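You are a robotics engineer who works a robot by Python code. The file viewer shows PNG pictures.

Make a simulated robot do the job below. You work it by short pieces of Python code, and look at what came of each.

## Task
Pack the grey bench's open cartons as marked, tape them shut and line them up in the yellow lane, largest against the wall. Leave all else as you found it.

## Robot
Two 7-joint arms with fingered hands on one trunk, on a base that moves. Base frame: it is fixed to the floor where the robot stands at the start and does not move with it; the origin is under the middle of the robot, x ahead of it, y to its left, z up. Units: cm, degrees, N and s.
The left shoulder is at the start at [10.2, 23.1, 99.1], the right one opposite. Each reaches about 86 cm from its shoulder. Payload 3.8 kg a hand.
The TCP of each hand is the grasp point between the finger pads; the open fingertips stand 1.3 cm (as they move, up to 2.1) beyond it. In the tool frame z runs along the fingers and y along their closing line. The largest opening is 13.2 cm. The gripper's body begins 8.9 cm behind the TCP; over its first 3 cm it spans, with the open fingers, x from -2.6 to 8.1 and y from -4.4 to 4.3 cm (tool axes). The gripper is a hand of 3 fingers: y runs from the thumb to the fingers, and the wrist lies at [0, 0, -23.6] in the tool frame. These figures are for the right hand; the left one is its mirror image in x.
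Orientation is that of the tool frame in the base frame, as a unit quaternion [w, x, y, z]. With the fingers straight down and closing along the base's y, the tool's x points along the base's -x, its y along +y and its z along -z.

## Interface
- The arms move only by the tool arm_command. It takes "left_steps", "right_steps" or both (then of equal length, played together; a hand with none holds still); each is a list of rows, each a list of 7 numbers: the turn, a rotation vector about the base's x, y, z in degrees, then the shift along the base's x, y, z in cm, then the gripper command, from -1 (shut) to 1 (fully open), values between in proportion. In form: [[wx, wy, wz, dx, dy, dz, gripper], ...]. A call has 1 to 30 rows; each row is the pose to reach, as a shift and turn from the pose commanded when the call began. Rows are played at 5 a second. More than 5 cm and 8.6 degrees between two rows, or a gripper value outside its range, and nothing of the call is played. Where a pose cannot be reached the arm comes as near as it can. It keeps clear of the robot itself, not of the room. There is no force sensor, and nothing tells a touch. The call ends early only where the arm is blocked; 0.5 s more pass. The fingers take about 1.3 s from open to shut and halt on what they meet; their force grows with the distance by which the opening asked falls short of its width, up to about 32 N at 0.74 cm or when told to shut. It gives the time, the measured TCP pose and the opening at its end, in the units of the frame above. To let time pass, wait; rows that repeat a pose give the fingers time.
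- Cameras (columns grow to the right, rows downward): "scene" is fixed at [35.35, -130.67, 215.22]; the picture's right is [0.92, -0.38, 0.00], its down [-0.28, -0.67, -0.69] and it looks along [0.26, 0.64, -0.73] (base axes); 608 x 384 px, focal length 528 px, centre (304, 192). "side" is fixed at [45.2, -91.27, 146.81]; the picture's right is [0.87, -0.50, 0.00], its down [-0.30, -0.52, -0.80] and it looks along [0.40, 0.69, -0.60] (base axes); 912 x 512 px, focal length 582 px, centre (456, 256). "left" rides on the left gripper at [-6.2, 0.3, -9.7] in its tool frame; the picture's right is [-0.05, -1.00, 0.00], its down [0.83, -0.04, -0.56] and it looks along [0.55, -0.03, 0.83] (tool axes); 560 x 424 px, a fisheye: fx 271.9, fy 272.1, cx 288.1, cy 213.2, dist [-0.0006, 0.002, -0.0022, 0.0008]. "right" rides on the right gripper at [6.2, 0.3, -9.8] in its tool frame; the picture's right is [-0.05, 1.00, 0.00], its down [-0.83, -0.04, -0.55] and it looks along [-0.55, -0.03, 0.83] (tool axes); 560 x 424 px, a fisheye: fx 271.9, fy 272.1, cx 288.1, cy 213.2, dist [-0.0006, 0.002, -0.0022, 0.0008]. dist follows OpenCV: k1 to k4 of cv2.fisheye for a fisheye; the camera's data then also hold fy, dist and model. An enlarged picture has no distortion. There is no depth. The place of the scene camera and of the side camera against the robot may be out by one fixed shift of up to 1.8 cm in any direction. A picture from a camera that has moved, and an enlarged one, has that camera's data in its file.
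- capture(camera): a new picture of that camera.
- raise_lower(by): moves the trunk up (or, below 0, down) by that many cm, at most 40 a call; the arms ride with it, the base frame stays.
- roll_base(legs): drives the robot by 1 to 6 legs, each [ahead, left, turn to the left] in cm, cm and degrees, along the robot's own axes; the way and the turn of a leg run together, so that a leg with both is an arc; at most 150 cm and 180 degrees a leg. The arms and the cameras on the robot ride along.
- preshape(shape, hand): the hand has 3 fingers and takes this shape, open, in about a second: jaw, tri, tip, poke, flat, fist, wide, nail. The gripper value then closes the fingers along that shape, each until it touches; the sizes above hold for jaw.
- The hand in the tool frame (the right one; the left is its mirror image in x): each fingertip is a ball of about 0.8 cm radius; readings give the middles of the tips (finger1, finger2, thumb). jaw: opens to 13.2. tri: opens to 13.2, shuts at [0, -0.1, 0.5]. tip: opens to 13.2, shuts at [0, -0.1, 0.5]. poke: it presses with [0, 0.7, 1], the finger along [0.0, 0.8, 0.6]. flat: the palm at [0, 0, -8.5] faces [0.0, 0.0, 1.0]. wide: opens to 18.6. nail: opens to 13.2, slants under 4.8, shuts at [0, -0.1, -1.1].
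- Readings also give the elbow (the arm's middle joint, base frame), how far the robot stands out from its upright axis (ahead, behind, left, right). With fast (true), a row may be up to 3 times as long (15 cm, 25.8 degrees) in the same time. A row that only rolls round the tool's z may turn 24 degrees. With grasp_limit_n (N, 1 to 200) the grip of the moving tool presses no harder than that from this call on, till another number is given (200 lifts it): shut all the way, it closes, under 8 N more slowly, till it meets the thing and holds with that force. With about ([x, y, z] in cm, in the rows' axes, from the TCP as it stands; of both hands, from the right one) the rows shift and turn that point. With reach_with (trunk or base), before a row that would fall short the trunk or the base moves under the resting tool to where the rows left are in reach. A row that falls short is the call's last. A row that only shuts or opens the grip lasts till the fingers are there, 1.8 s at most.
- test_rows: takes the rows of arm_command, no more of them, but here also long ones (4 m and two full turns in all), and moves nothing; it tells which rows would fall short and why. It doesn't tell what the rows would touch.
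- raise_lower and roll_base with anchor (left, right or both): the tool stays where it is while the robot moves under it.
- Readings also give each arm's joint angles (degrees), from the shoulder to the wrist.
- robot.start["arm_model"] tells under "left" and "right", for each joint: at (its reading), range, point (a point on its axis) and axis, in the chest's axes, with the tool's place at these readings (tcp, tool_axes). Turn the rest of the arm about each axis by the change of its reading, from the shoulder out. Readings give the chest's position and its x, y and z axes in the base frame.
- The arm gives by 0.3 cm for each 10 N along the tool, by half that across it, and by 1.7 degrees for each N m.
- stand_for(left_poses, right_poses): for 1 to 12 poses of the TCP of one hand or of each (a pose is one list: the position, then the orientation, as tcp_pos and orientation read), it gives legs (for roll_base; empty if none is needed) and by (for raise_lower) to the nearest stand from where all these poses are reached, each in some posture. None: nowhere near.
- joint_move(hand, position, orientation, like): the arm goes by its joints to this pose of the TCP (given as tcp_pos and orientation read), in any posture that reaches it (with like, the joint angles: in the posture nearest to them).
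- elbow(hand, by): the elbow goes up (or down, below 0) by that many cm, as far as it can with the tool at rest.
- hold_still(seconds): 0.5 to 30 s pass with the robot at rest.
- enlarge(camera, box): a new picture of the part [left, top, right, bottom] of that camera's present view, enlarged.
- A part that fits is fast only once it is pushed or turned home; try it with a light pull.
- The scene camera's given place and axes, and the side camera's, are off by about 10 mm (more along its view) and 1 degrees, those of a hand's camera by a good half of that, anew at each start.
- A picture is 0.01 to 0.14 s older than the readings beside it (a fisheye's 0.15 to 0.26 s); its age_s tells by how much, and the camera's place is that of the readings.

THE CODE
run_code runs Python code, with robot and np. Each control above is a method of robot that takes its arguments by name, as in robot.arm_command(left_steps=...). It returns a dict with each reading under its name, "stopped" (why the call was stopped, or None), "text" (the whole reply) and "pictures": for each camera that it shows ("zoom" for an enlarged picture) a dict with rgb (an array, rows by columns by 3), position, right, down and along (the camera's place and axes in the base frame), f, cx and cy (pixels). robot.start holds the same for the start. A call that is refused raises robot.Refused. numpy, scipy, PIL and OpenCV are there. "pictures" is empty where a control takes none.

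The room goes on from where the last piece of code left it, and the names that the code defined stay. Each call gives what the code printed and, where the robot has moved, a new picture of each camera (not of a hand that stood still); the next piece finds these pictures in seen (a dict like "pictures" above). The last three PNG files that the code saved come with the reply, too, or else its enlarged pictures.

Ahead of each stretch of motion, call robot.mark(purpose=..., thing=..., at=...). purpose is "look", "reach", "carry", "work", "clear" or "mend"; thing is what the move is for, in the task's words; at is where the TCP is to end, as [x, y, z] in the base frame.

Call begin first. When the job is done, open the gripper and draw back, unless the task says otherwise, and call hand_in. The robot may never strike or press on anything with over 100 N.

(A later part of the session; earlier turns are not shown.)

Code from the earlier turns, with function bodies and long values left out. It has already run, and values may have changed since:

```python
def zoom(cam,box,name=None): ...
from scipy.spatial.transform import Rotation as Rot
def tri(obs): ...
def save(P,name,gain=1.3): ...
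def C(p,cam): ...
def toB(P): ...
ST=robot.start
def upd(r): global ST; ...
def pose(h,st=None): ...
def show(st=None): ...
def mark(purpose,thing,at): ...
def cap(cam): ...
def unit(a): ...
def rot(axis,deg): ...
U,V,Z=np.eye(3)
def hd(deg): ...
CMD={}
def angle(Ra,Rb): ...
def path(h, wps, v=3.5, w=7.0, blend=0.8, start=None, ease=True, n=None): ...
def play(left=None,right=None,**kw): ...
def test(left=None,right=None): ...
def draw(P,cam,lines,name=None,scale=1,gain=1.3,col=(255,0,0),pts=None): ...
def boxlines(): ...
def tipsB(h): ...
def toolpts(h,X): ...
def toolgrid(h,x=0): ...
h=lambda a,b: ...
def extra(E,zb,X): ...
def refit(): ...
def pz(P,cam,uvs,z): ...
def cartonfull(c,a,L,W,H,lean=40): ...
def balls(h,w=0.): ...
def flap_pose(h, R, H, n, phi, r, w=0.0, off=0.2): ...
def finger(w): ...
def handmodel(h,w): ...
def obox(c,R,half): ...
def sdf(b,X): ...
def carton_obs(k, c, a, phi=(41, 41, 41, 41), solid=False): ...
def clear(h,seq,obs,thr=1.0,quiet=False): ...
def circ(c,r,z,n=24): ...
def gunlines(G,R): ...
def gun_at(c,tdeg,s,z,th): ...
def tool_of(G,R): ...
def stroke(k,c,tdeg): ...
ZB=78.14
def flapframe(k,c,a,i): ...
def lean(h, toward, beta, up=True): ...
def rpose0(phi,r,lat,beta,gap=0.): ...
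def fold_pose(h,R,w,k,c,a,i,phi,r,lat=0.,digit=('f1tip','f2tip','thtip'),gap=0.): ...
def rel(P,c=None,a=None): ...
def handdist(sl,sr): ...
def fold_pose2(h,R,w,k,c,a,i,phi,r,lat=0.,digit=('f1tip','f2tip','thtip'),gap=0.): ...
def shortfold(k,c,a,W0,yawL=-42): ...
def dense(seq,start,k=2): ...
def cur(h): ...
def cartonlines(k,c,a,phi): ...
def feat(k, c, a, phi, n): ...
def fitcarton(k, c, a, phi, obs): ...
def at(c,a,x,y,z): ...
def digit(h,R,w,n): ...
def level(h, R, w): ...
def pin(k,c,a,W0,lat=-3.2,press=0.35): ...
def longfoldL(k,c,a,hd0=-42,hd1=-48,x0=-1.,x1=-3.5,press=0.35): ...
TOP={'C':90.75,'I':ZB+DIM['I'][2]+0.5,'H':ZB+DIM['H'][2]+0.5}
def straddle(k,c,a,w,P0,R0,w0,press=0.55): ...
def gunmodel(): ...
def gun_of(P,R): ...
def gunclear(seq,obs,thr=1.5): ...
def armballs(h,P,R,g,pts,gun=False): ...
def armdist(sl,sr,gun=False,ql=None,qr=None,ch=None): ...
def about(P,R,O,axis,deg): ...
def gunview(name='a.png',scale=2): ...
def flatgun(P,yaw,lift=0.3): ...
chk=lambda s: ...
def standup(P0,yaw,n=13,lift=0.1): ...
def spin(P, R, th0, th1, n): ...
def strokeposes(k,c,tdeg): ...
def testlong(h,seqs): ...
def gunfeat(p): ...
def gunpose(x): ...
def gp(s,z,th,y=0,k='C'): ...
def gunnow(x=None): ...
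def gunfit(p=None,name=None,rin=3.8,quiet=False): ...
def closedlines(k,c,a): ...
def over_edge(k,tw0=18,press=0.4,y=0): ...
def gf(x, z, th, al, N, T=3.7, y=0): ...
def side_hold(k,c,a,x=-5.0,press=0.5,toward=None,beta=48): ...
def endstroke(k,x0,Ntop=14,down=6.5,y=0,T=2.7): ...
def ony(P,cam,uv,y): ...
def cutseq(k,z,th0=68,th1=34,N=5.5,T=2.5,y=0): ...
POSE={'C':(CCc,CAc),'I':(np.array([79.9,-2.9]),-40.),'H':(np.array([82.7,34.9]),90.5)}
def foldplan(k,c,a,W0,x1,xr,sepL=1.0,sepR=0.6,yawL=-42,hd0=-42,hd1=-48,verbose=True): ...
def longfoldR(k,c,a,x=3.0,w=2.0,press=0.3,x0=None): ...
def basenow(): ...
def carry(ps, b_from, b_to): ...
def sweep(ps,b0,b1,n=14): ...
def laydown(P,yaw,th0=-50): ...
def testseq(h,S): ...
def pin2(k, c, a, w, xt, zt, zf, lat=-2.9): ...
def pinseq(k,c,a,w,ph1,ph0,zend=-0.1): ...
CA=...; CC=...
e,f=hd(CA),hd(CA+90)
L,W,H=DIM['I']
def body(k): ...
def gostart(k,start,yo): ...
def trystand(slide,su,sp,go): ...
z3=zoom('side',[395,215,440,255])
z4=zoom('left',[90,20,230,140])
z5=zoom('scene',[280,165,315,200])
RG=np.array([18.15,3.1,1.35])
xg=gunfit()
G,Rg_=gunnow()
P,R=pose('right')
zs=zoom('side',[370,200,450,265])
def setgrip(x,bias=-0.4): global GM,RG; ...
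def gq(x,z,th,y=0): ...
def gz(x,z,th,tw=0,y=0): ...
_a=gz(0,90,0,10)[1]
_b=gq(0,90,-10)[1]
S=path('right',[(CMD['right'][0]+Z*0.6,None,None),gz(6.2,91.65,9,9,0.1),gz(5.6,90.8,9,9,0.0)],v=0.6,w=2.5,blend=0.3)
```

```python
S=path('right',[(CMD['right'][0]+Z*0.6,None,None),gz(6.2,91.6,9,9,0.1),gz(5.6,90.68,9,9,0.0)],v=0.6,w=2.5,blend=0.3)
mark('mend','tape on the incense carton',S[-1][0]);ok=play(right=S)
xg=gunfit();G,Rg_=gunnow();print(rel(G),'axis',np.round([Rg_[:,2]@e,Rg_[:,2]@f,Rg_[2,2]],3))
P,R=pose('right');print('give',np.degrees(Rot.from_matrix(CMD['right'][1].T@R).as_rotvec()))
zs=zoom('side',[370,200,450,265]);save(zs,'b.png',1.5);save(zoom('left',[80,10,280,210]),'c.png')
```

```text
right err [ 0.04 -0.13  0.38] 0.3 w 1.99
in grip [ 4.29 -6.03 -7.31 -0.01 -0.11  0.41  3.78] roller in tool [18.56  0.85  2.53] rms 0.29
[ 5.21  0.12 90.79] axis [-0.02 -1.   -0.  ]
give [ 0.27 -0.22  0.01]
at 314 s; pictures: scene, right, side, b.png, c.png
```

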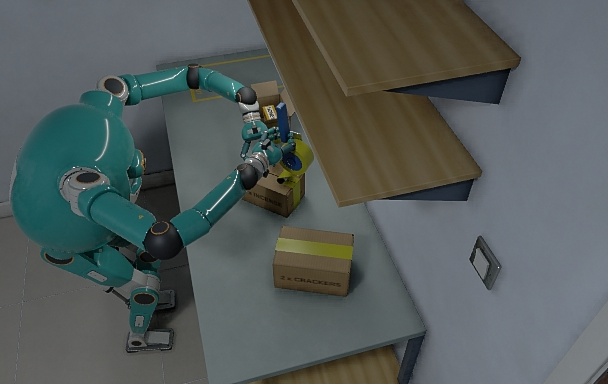

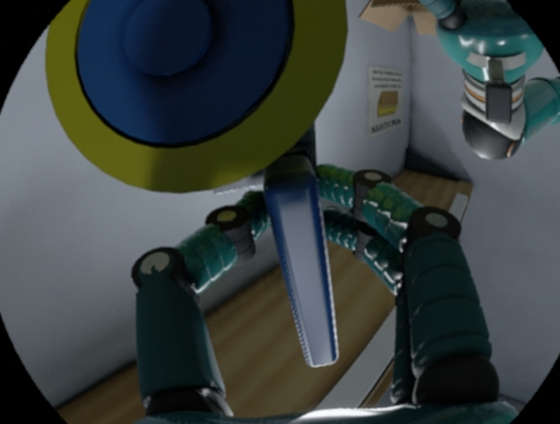

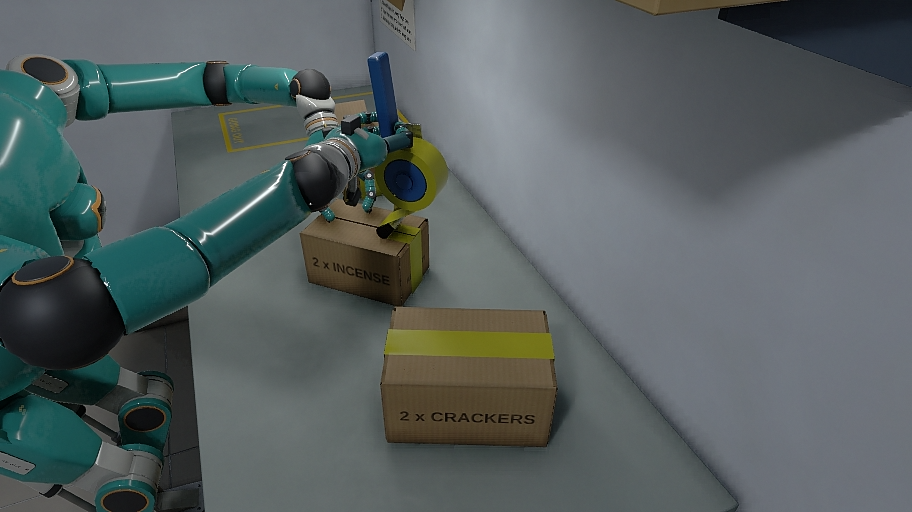

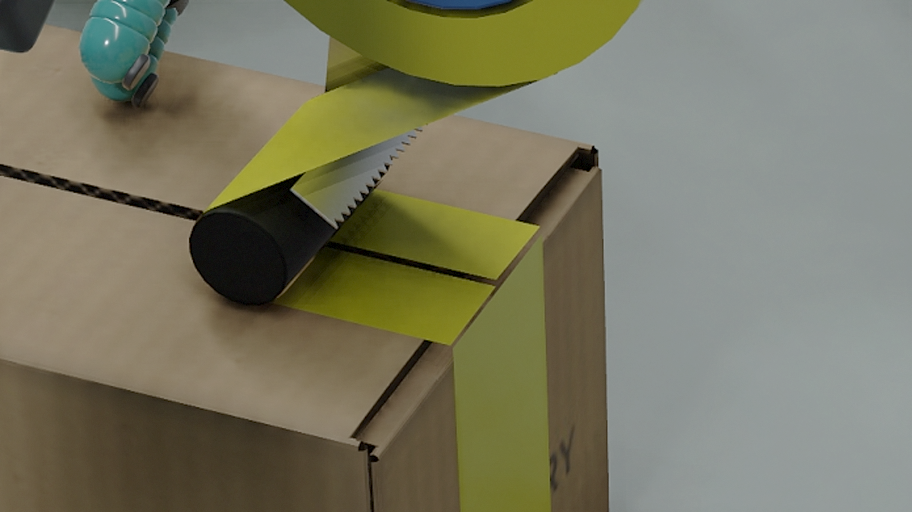

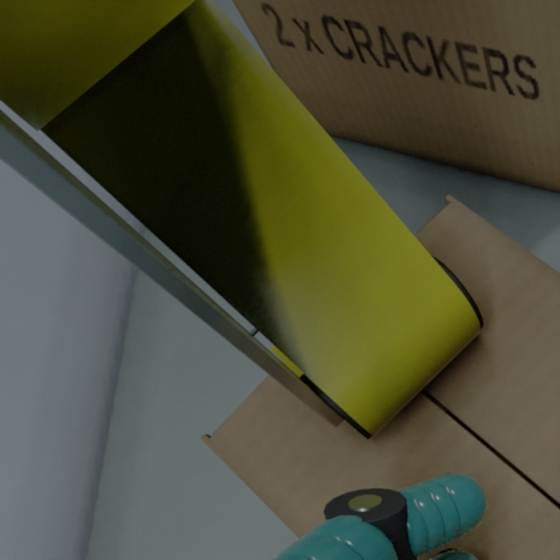

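```python
setgrip(xg,-0.15);TOP['I']=zr=89.8
hp=side_hold('I',CC,CA,x=-3.5,press=0.7)
P0,R0,g0=cur('left')
sl=path('left',[(P0+Z*2.0,R0,g0),(hp[0]+Z*2.6,hp[1],hp[2]),(hp[0]+Z*1.8,hp[1],hp[2])],v=1.3,w=6,blend=0.5)
sl+=[sl[-1]]+path('left',[hp],v=0.9,start=sl[-1])
Pr,Rr,_=cur('right');x_now=rel(gunnow()[0])[0]
top=path('right',[(Pr-e*(x_now+L/2-1.0)-f*0.2,None,None)],v=1.5)
_,cor,wall=endstroke('I',5,Ntop=12,down=6.0)
print(rel(top[-1][0]),[np.round(rel(p[0]),1).tolist() for p in cor[:3]],angle(top[-1][1],cor[0][1]))
ql,qr=armdist(sl,[cur('right')],True);armdist([sl[-1]],top+cor+wall+cutseq('I',zr-6.0),True,ql,qr);clear('left',sl,carton_obs('H',*POSE['H']),3)
S=[cur('right')]*(len(sl)-1)+top
r=test(left=sl,right=S+cor+wall)
if 'every row' in r['text']:
    mark('work','tape on the incense carton',top[-1][0]);ok=play(left=sl,right=S)
    xg=gunfit();G,Rg_=gunnow();print(rel(G),'axis',np.round([Rg_[:,2]@e,Rg_[:,2]@f,Rg_[2,2]],3))
    P,R=pose('right');print('give',np.degrees(Rot.from_matrix(CMD['right'][1].T@R).as_rotvec()))
    zs=zoom('side',[290,170,470,310]);draw(zs,'side',closedlines('I',CC,CA)+gunlines(G,Rg_)[1:4:2],'b.png',1.4);save(cap('left'),'c.png')
```

```text
roller in tool [18.13  3.21  2.6 ]
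[ -7.76  -0.46 109.13] [[-9.2, -0.4, 109.2], [-10.9, -0.4, 109.1], [-12.6, -0.4, 108.8]] 7.723463638432896
arms (2.6, 0, 'f1tip', 'gun')
arms (2.63, 38, 'thdip', 'gun')
left clearance {}
every row is in reach
left fingertips at the last pose, as now bent (base frame): [[77.4, -5.7, 91.6], [78.2, -4.4, 89.9], [71.7, -2.0, 90.9]]
right fingertips at the last pose, as now bent (base frame): [[57.6, 10.3, 92.2], [56.1, 12.2, 92.4], [57.4, 10.8, 95.5]]
left err [0.11 0.14 0.54] 0.4 w 0.33
right err [ 0.07 -0.07  0.32] 0.7 w 2.0
in grip [ 3.69 -7.15 -9.1   0.17 -0.11  0.04  3.79] roller in tool [18.72  0.26  2.48] rms 0.24
[-7.86 -0.01 90.57] axis [-0.01 -1.   -0.02]
give [ 0.47 -0.33 -0.37]
at 319 s; pictures: scene, right, left, side, b.png, c.png
```

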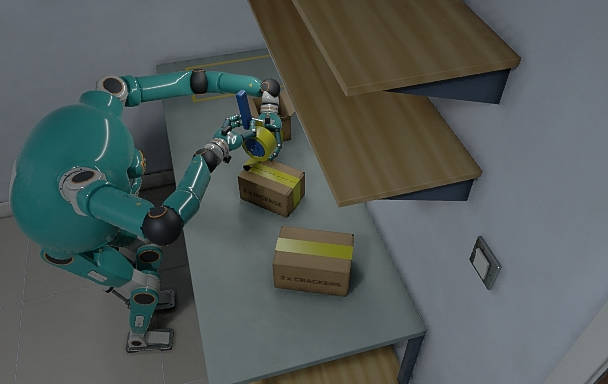

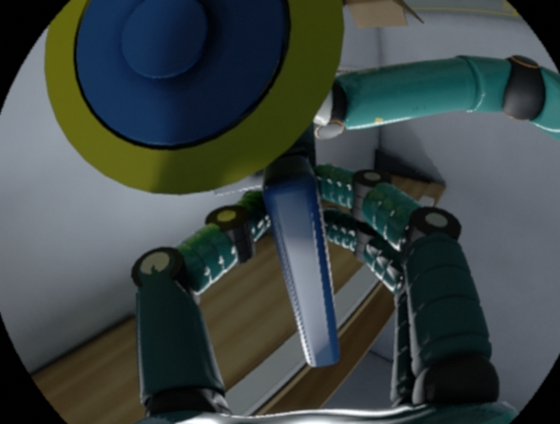

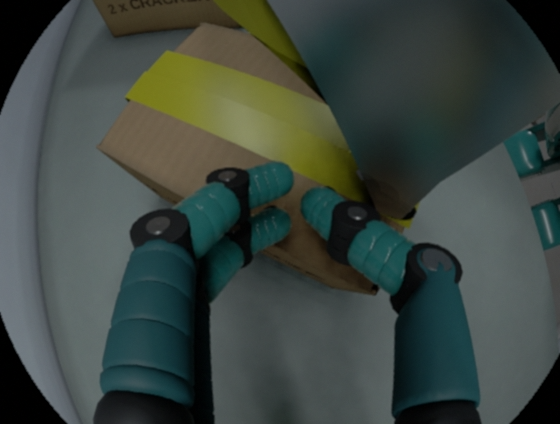

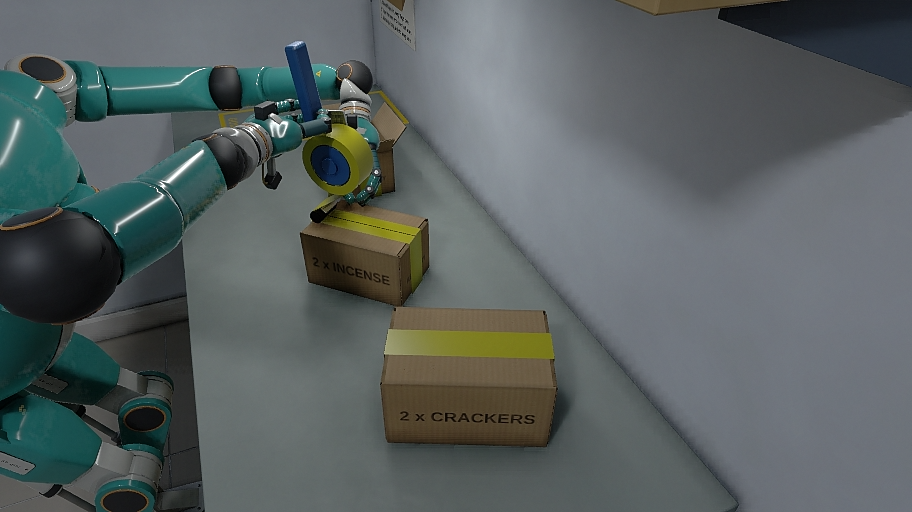

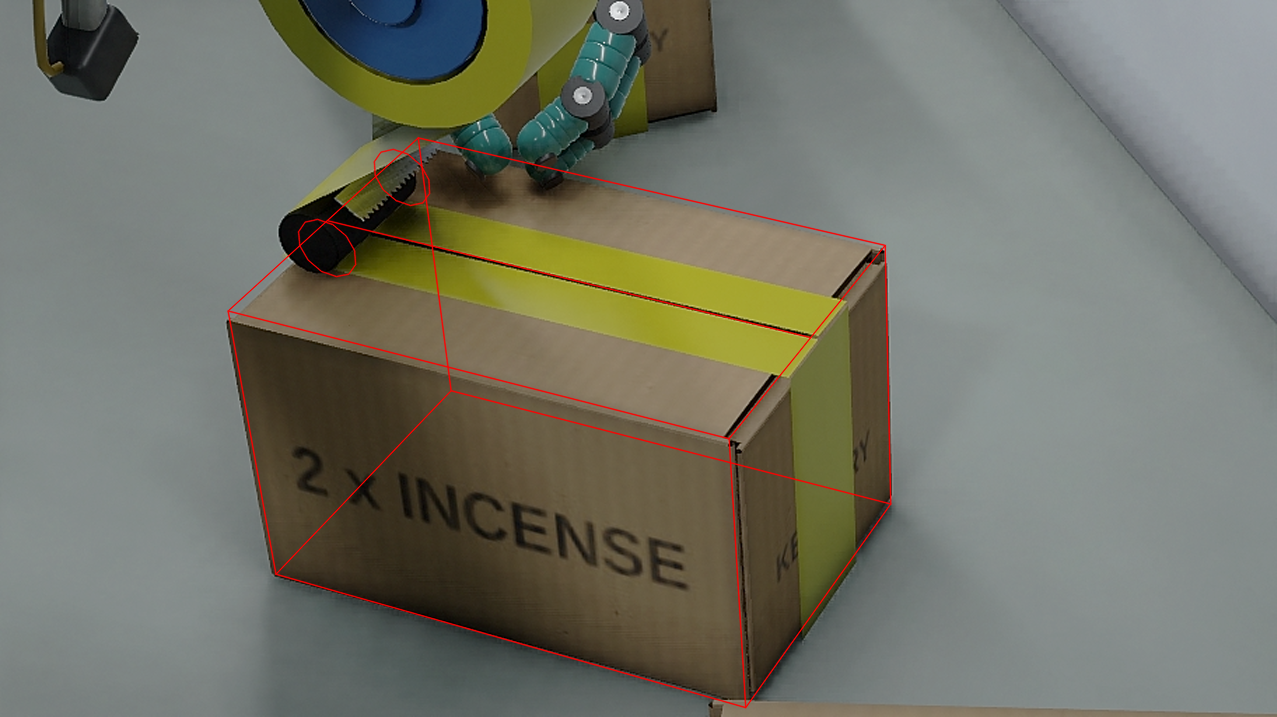

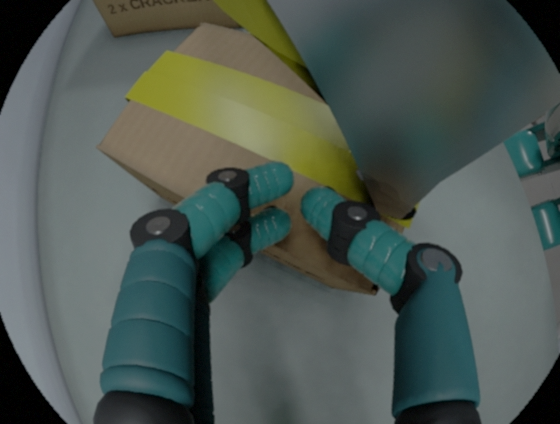

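```python
setgrip(xg,-0.3);TOP['I']=zr=89.75
_,cor,wall=endstroke('I',5,Ntop=12,down=6.2)
S=dense(cor[:1],cur('right'),2)+cor[1:]+wall
Pl,Rl,gl=cur('left')
mark('work','tape on the incense carton',S[-1][0]);ok=play(left=[(Pl-Z*0.1,Rl,gl)],right=S)
xg=gunfit();G,Rg_=gunnow();print(rel(G),np.degrees(np.arctan2(-Rg_[:,0]@hd(CA+180),-Rg_[2,0])),'axis',np.round([Rg_[:,2]@e,Rg_[:,2]@f,Rg_[2,2]],3))
P,R=pose('right');print('give',np.degrees(Rot.from_matrix(CMD['right'][1].T@R).as_rotvec()))
zs=zoom('side',[260,170,440,310]);draw(zs,'side',closedlines('I',CC,CA)+gunlines(G,Rg_)[1:4:2],'b.png',1.4)
zc=zoom('scene',[215,140,315,220]);draw(zc,'scene',closedlines('I',CC,CA)+gunlines(G,Rg_)[1:4:2],'a.png',2);save(cap('left'),'c.png')
```

```text
roller in tool [18.11  3.21  2.55]
left err [0.16 0.13 0.65] 0.6 w 0.31
right err [-0.12  0.03  0.25] 1.7 w 1.92
in grip [ -1.62  -2.81 -10.09   0.45  -0.11  -0.55   3.87] roller in tool [19.14  0.03  0.32] rms 0.78
[-7.73 -1.86 90.42] 90.20564697883869 axis [-0.04 -0.99  0.12]
give [ 0.34 -0.09 -1.62]
at 324 s; pictures: scene, right, side, b.png, a.png, c.png
```

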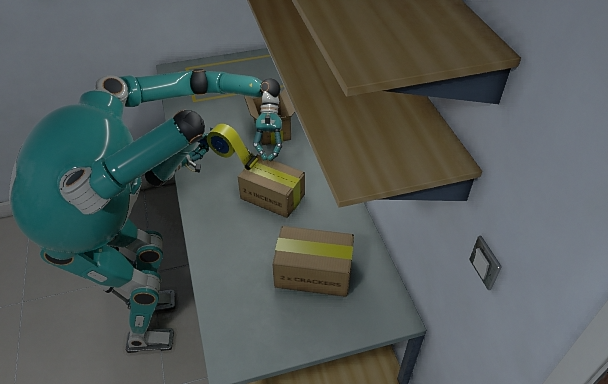

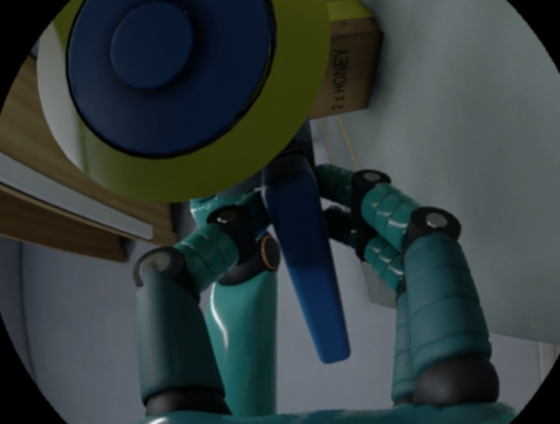

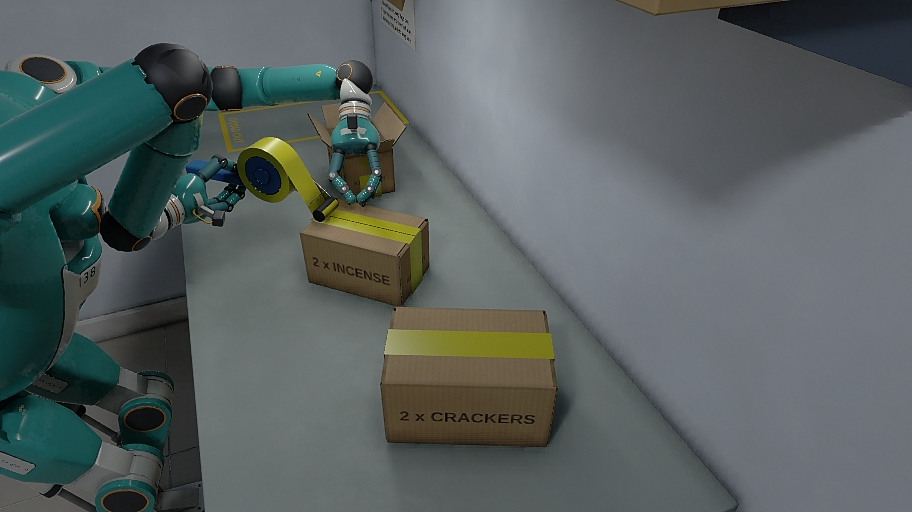

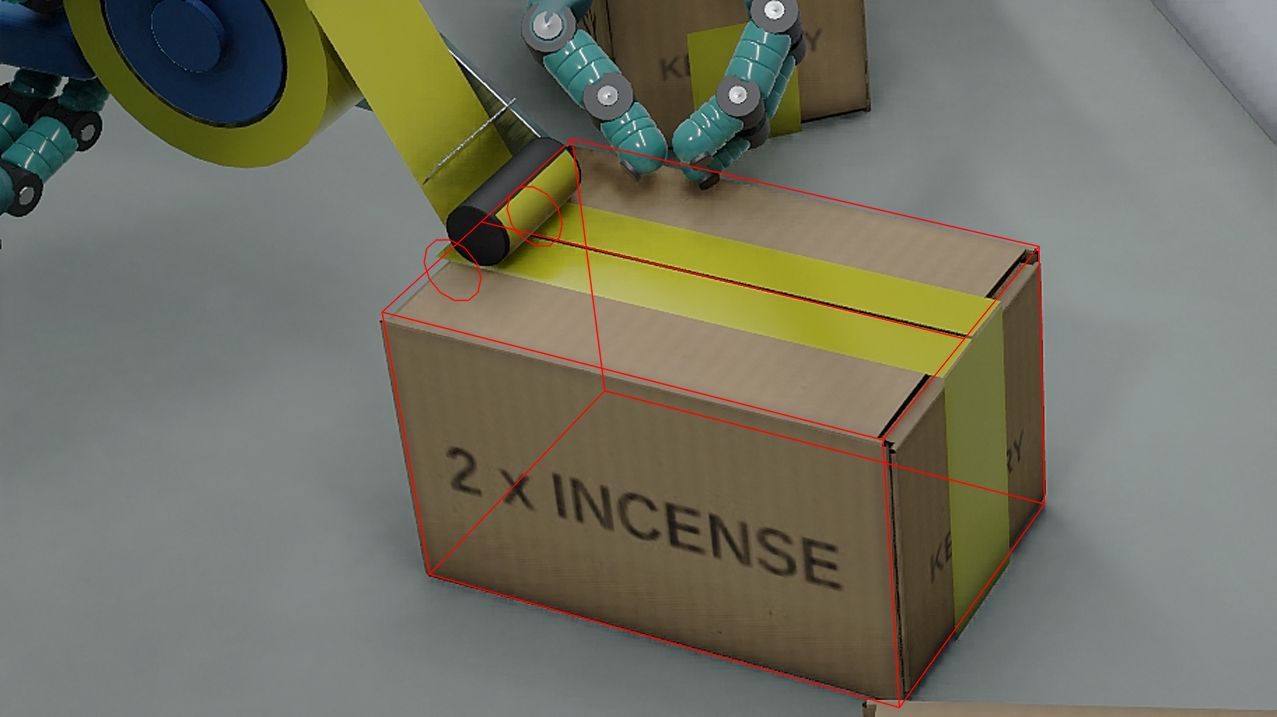

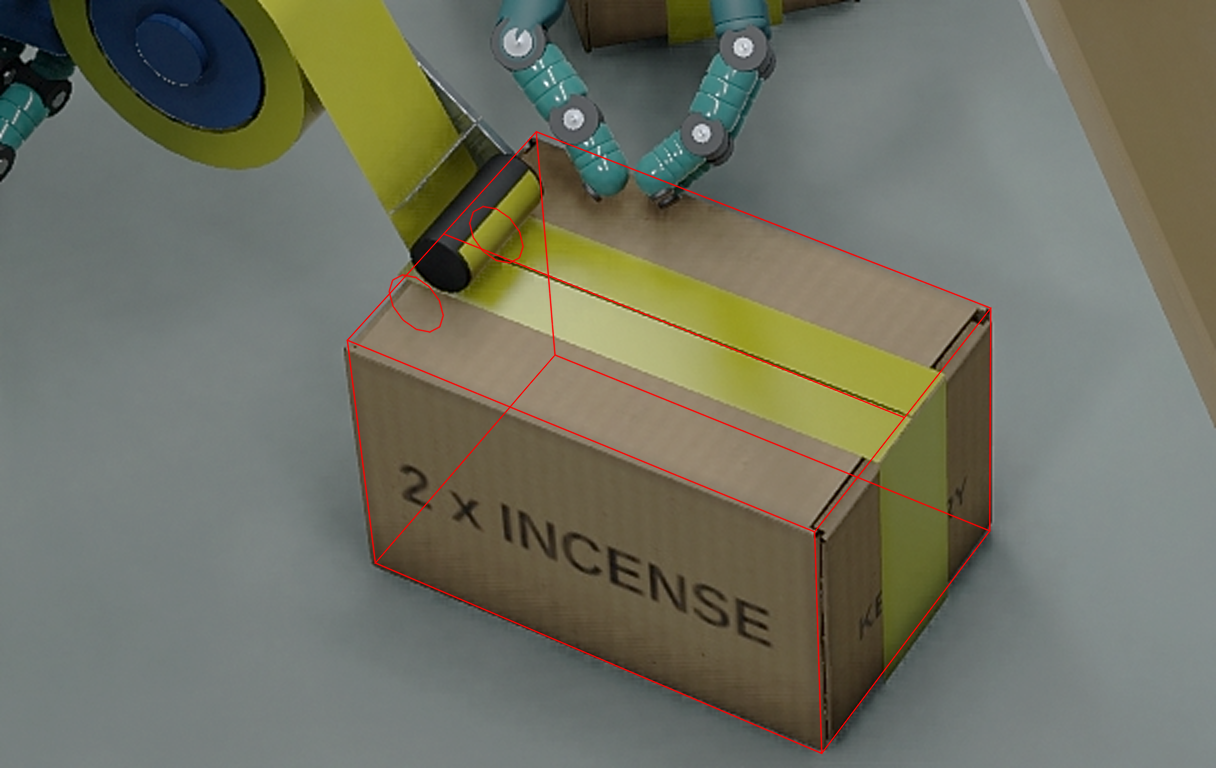

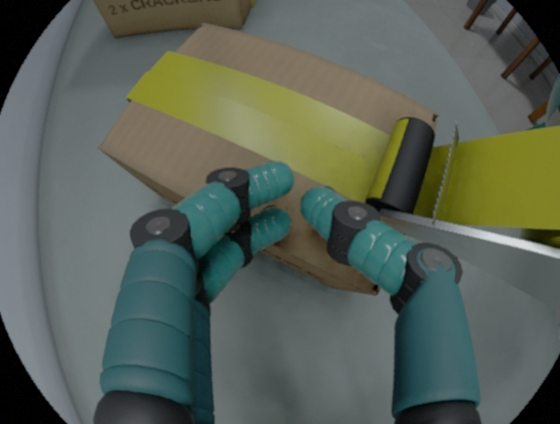

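```python
X,er=tri([(C(zs,'side'),(478/1.4,235/1.4)),(C(zc,'scene'),(441/2,261/2))]);X2,er2=tri([(C(zs,'side'),(478/1.4,235/1.4)),(C(cap('left'),'left'),(417,127))])
print(rel(toB(X)),er,rel(toB(X2)),er2,ony(zs,'side',(478/1.4,235/1.4),-2.45),ony(zs,'side',(478/1.4,235/1.4),-2.2))
P,R=pose('right');Xr=toB(X2)+f*2.45;q=R.T@(Xr-P);print('roller in tool',q,np.hypot(q[0],q[1]),np.hypot(RG[0],RG[1]),np.degrees(np.arctan2(q[1],q[0])-np.arctan2(RG[1],RG[0])),rel(P))
```

```text
[-8.09 -2.22 90.88] [0.03 0.04] [-7.74 -2.69 91.21] [0.01 0.01] [-7.91 -2.45 91.02] [-8.1  -2.2  90.83]
roller in tool [18.83 -0.88  1.85] 18.8502689703995 18.39323525770455 -12.726946364323691 [-26.53  -0.13  93.64]
at 324 s; pictures: none, as the robot has not moved
```

```python
RG=RG+[0.1,0,0]
print(rel(gz(-8.05,90.9,92,13)[0]),rel(CMD['right'][0]),angle(gz(-8.05,90.9,92,13)[1],CMD['right'][1]))
S=path('right',[gz(-9.4,90.8,87,10),gz(-10.5,90.3,83,8),gz(-11.05,89.4,80,6),gz(-10.95,88.9,78,4.5)],v=0.8,w=3,blend=0.3)
print([np.round(rel(s[0]),1).tolist() for s in S])
if testseq('right',S+[gf(-10.87,83.5,72,90,7.5,2.7)]):
    mark('mend','tape on the incense carton',S[-1][0]);ok=play(right=S)
    P,R=pose('right');print('give',np.degrees(Rot.from_matrix(CMD['right'][1].T@R).as_rotvec()),rel(P))
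    zs=zoom('side',[280,185,360,255]);save(zs,'b.png',1.5);Lp=cap('left');save(Lp,'c.png');zc=zoom('scene',[230,145,275,185]);save(zc,'a.png',1.5)
```

```text
[-26.53  -0.06  93.55] [-26.42  -0.07  93.39] 3.3421476469313047
[[-26.6, -0.1, 93.6], [-26.9, -0.1, 94.1], [-27.3, -0.1, 94.6], [-27.7, -0.1, 95.2], [-28.2, -0.1, 95.7], [-28.4, -0.1, 95.9], [-28.2, -0.1, 95.9]]
    right hand would fall short: row 3, 4, 5, 6, 7 (row 3: the arm would meet the robot's body; short by 0.8 cm and 1.0 degrees; another posture of the arm reaches the last pose; with reach_with the robot looks for a place from which
at 324 s; pictures: scene, side
```

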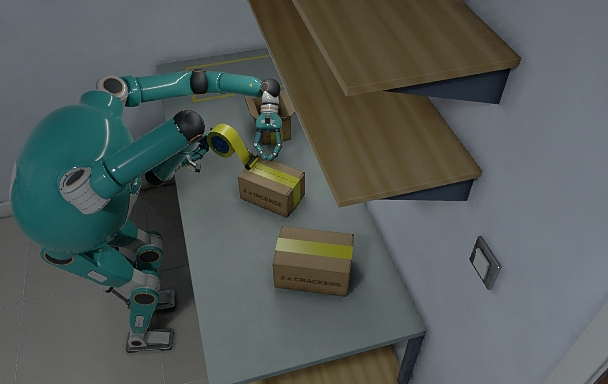

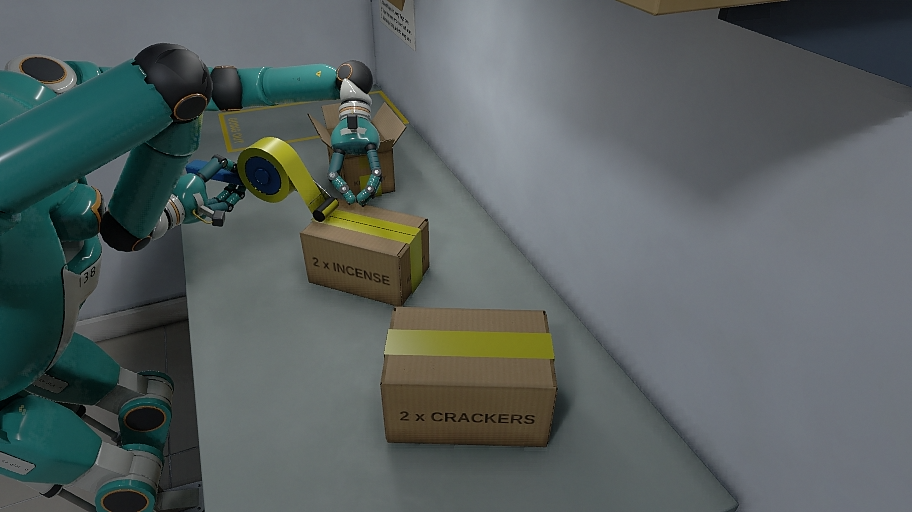

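```python
keep={h:CMD[h] for h in CMD}
mark('mend','tape on the incense carton',S[-1][0])
upd(robot.roll_base(legs=[[-4,0,0]],anchor='both'));show();print([np.round(rel(x),1) for x in tipsB('left')])
for h in keep: print(h,pose(h)[0]-keep[h][0],angle(pose(h)[1],keep[h][1]))
print(ST['text'][:400])
zs=zoom('side',[280,185,360,255]);save(zs,'b.png',1.5)
```

```text
left P [74.72  5.1  91.63] x [ 0.22  0.63 -0.75] z [-0.24 -0.71 -0.67] w 0.37 q [95.2, 41.5, -45.3, 54.2, -66.7, 83.7, -161.5] elb [ 55.27  36.92 103.54]
right P [55.38 17.31 93.6 ] x [ 0.62 -0.76 -0.17] z [ 0.76  0.64 -0.1 ] w 1.92 q [142.2, 18.0, -131.4, 132.8, -14.4, -89.0, -21.5] elb [ 46.29  -9.54 121.98]
base [12.01  9.96] -8.55 chest [ 15.43   9.44 108.79] [0.8746, -0.2304, -0.4267] trunk [-38.8, 9.4] t 325.3 out [71.3, 28.0, 40.8, 30.6]
[array([-2.7,  4.1, 92.2]), array([-3.4,  5.5, 90.4]), array([-4.9,  4. , 91.3])]
left [0.17 0.1  0.62] 0.5131846239793293
right [-0.1  -0.03  0.21] 1.5000136872820424
clock: 325.3
left_tcp_pos: [74.83, -3.2, 91.63]
left_orientation: [0.221, 0.772, 0.486, -0.344]
left_width: 0.37
left_shape: jaw
left_fingertips: [[-1.18, 1.07, 0.47], [1.25, 0.98, 0.49], [0.03, -1.0, 0.44]]
left_joint angles: [95.2, 41.5, -45.3, 54.2, -66.7, 83.7, -161.5]
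left_elbow: [59.01, 30.58, 103.54]
right_tcp_pos: [56.95, 11.08, 93.6]
right_orientation: [-0.616, 0.623, -0.403, 0.264]
right
at 325 s; pictures: scene, side, b.png
```

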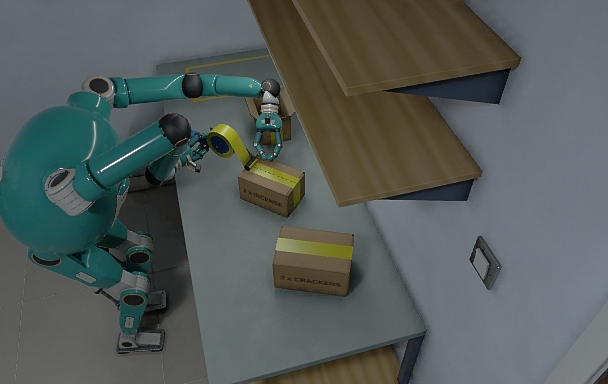

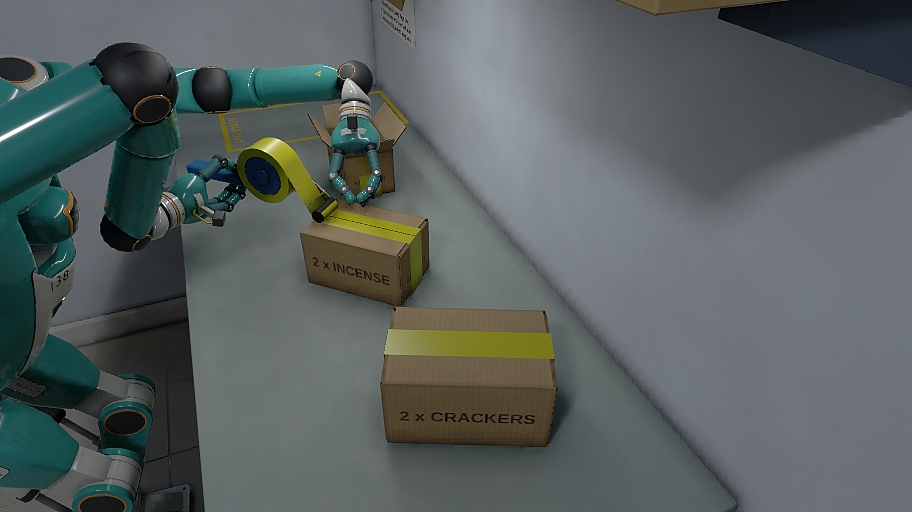

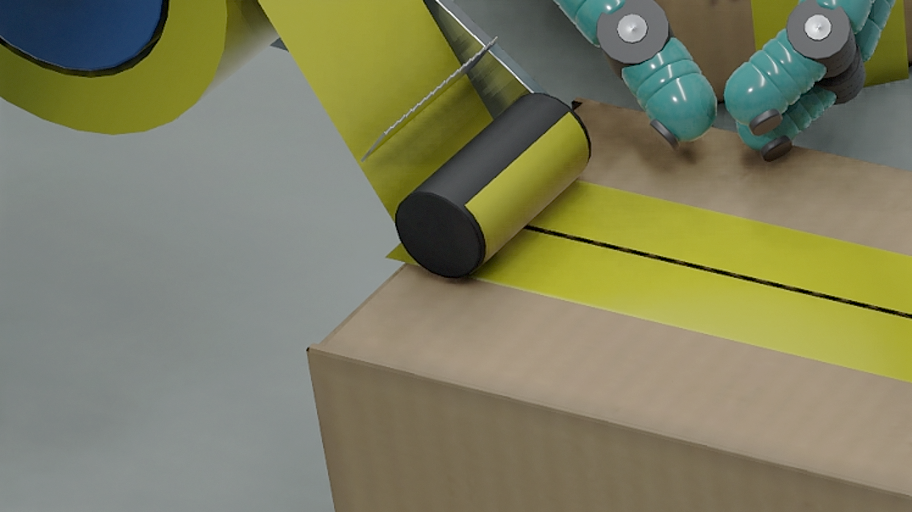

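```python
if testseq('right',S+[gf(-10.87,83.5,72,90,7.5,2.7)]):
    mark('mend','tape on the incense carton',S[-1][0]);ok=play(right=S)
    P,R=pose('right');print('give',np.degrees(Rot.from_matrix(CMD['right'][1].T@R).as_rotvec()),rel(P))
    zs=zoom('side',[280,185,360,255]);save(zs,'b.png',1.5);Lp=cap('left');save(Lp,'c.png');zc=zoom('scene',[230,145,275,185]);save(zc,'a.png',1.5)
```

```text
every row is in reach
right err [-0.12 -0.01  0.12] 1.5 w 1.89
give [ 0.21 -0.32 -1.45] [-28.32  -0.14  96.06]
at 327 s; pictures: scene, right, side, b.png, c.png, a.png
```

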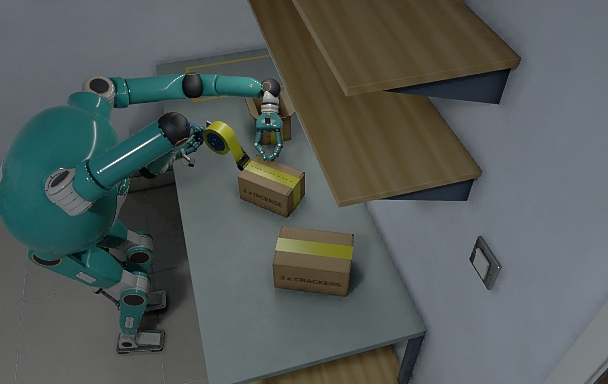

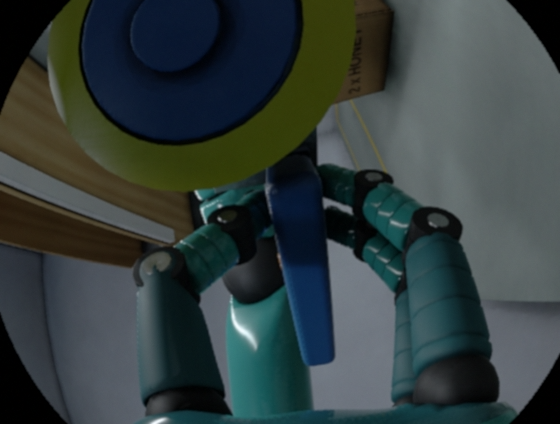

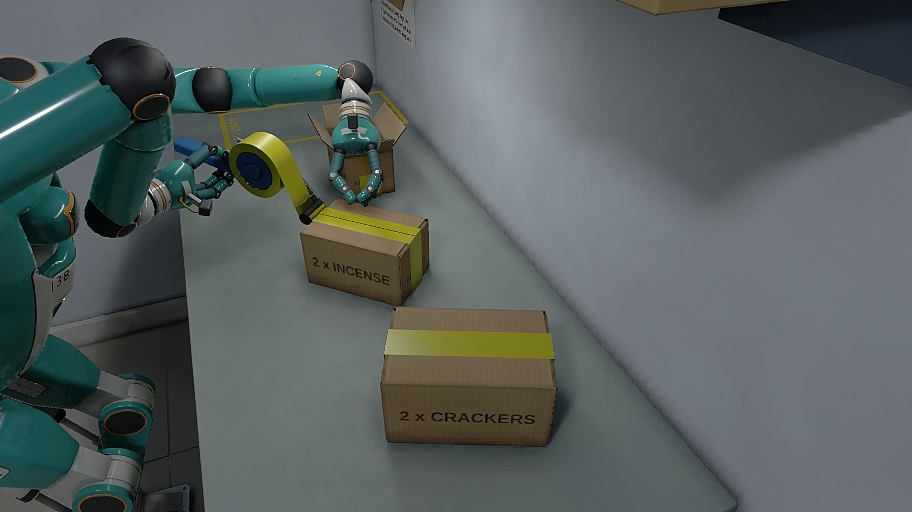

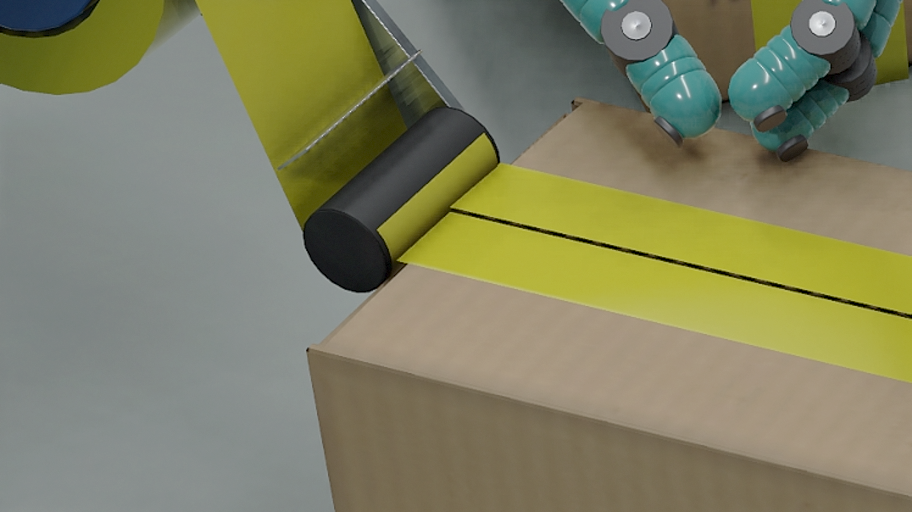

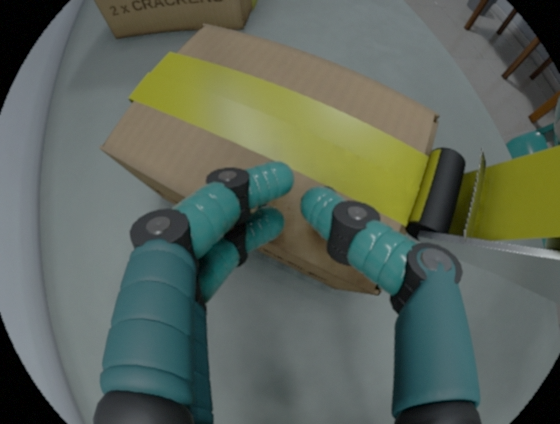

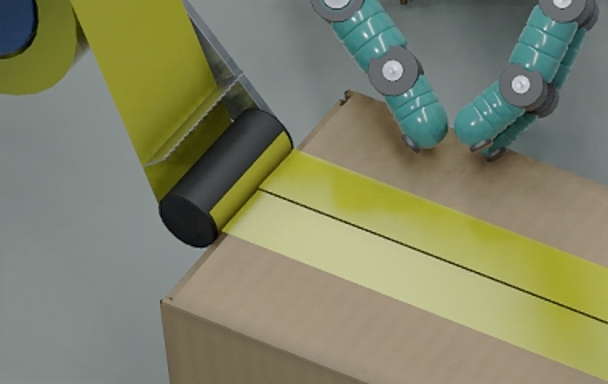

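```python
X,er=tri([(C(zs,'side'),(346,250)),(C(zc,'scene'),(187,221))]);print(rel(toB(X)),er,ony(zs,'side',(346,250),-2.25),ony(zc,'scene',(187,221),-2.25),ony(Lp,'left',(447,160),-2.25))
print('carton corner',rel(pz(zs,'side',[(308,349)],ZB+11.15)[0]),rel(pz(zc,'scene',[(161,301)],ZB+11.15)[0]),'tape end',rel(pz(zs,'side',[(398,261)],89.85)[0]))
Xr=at(CC,CA,*ony(zs,'side',(346,250),-2.25))+f*2.45
P,R=pose('right');q=R.T@(Xr-P);print('roller in tool',q,np.linalg.norm(q),np.linalg.norm(RG),np.degrees(np.arctan2(q[1],q[0])-np.arctan2(RG[1],RG[0])),rel(P))
xg=gunfit(name='a.png')
```

```text
[-10.52  -3.12  90.11] [0.04 0.04] [-11.18  -2.25  89.38] [-11.24  -2.25  89.09] [-10.11  -2.25  90.65]
carton corner [-9.67 -6.18 89.29] [-9.65 -6.27 89.29] tape end [-9.27 -2.76 89.85]
roller in tool [18.09  1.92  2.68] 18.39123457262615 18.66681494655396 -3.933405196095627 [-28.32  -0.14  96.06]
in grip [ 4.13 -5.59 -5.87  0.24 -0.13  0.05  3.78] roller in tool [18.79  1.3   2.03] rms 0.56
at 327 s; pictures: a.png
```

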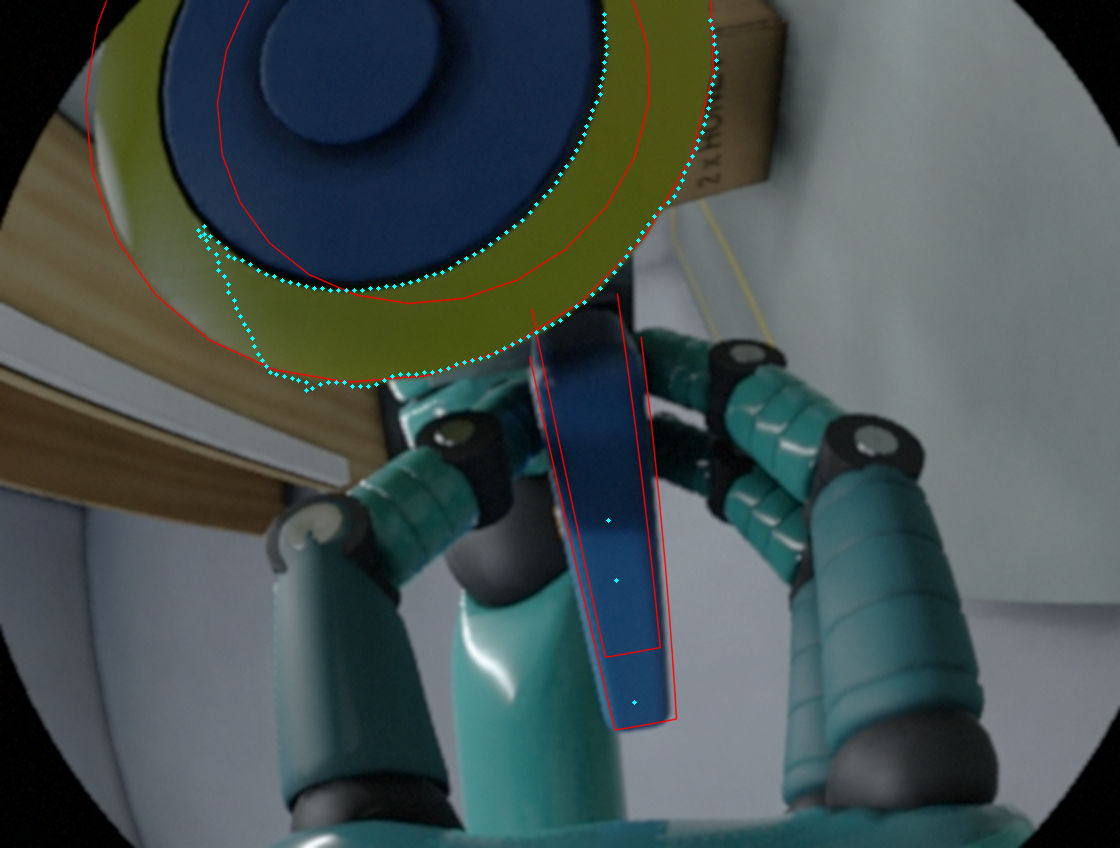

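```python
RG=RG+[0.1,0,-0.55]
S=path('right',[gz(-10.95,89.5,80.5,8),gz(-11.0,88.5,79,6.5)],v=0.5,w=3,blend=0.3)
print([np.round(rel(s[0]),1).tolist() for s in S])
mark('work','tape on the incense carton',S[-1][0]);ok=play(right=S)
P,R=pose('right');print('give',np.degrees(Rot.from_matrix(CMD['right'][1].T@R).as_rotvec()),rel(P))
zs=zoom('side',[280,185,360,255]);save(zs,'b.png',1.5);Lp=cap('left');save(Lp,'c.png');zc=zoom('scene',[230,145,275,185]);save(zc,'a.png',1.5)
xg=gunfit();G,Rg_=gunnow();print(rel(G))
```

```text
[[-28.3, 0.1, 95.9], [-28.5, 0.4, 95.8], [-28.5, 0.5, 95.4], [-28.4, 0.5, 95.2]]
right err [-0.09 -0.11  0.16] 0.8 w 1.9
give [ 0.04 -0.36 -0.69] [-28.43   0.36  95.37]
in grip [ 0.68 -6.86  0.05  0.27 -0.13  0.07  3.79] roller in tool [18.54  3.27  2.31] rms 0.38
[-11.53   0.19  86.78]
at 328 s; pictures: scene, right, side, b.png, c.png, a.png
```

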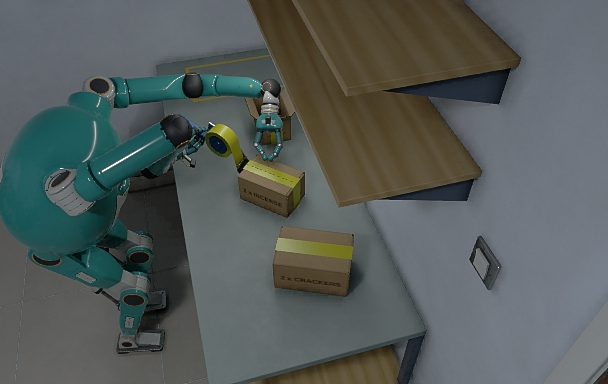

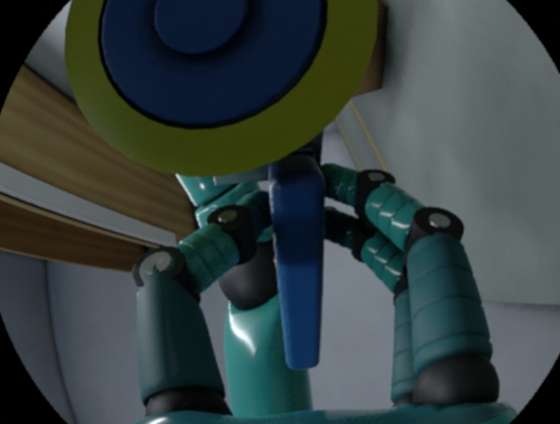

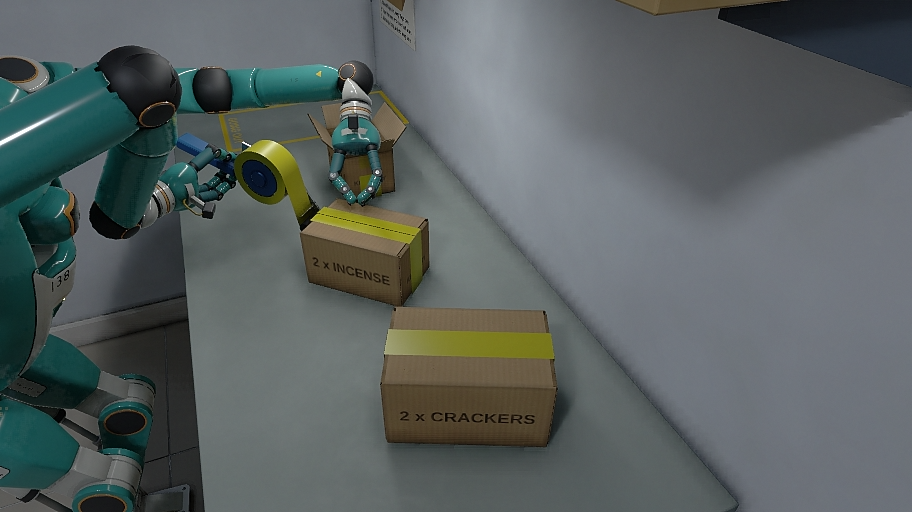

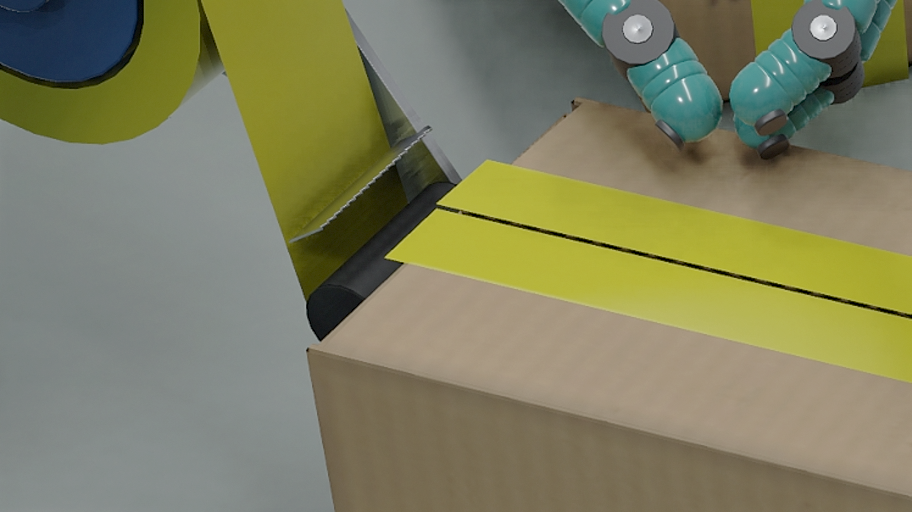

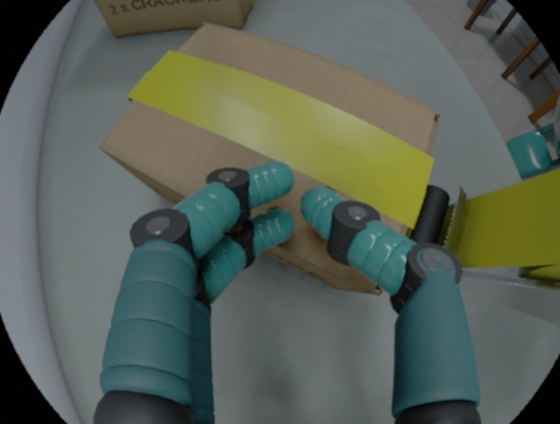

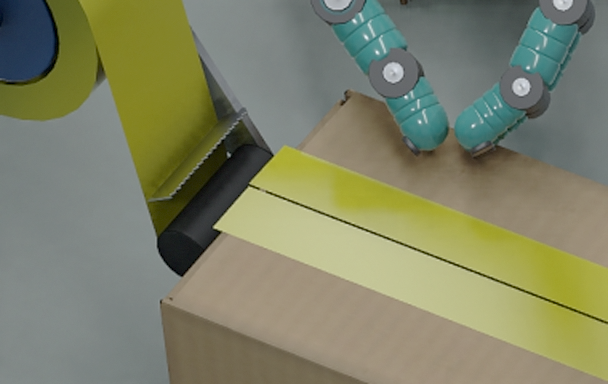

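```python
setgrip(xg,-0.15)
xw=-(L/2+0.15+1.17)
S=path('right',[gf(xw-0.3,87.7,72,90,1,1.0),gf(xw,88.0,72,90,6,1.0)],v=0.7,w=3.5,blend=0.3)
S+=path('right',[gf(xw,86.8,71,90,8,2.7),gf(xw,83.5,69,90,8,2.7)],v=1.0,w=3,start=S[-1])
print([np.round(rel(s[0]),1).tolist() for s in S],[round(angle(s[1],gq(0,0,0)[1])) for s in S])
if testseq('right',S):
    mark('work','tape on the incense carton',S[-1][0]);ok=play(right=S)
    P,R=pose('right');print('give',np.degrees(Rot.from_matrix(CMD['right'][1].T@R).as_rotvec()),rel(P))
    zs=zoom('side',[280,185,360,255]);save(zs,'b.png',1.5);Lp=cap('left');save(Lp,'c.png');zc=zoom('scene',[230,145,275,185]);save(zc,'a.png',1.5)
    xg=gunfit();G,Rg_=gunnow();print(rel(G),np.degrees(np.arctan2(-Rg_[:,0]@hd(CA+180),-Rg_[2,0])),'axis',np.round([Rg_[:,2]@e,Rg_[:,2]@f,Rg_[2,2]],3))
```

```text
roller in tool [18.39  3.26  2.31]
[[-28.3, 0.4, 95.4], [-28.1, 0.2, 95.9], [-27.8, -0.0, 96.4], [-27.6, -0.1, 96.6], [-27.4, -0.1, 96.8], [-27.4, -0.1, 96.8], [-27.3, -0.1, 96.5], [-27.2, -0.1, 95.8], [-27.1, -0.1, 95.0], [-27.0, -0.1, 94.2], [-26.9, -0.1, 93.4], [-26.8, -0.1, 93.1]] [73, 74, 75, 78, 81, 82, 82, 81, 80, 79, 79, 79]
    every row is in reach
right err [-0.16  0.16  0.39] 2.5 w 1.87
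give [ 0.79 -0.61 -2.35] [-27.06  -0.06  93.53]
in grip [-1.85 -3.14 -7.45  0.62 -0.13 -0.5   3.86] roller in tool [19.28  0.87  0.45] rms 0.78
[-8.18 -1.64 89.84] 88.89636979728826 axis [-0.04 -1.    0.07]
at 331 s; pictures: scene, right, side, b.png, c.png, a.png
```

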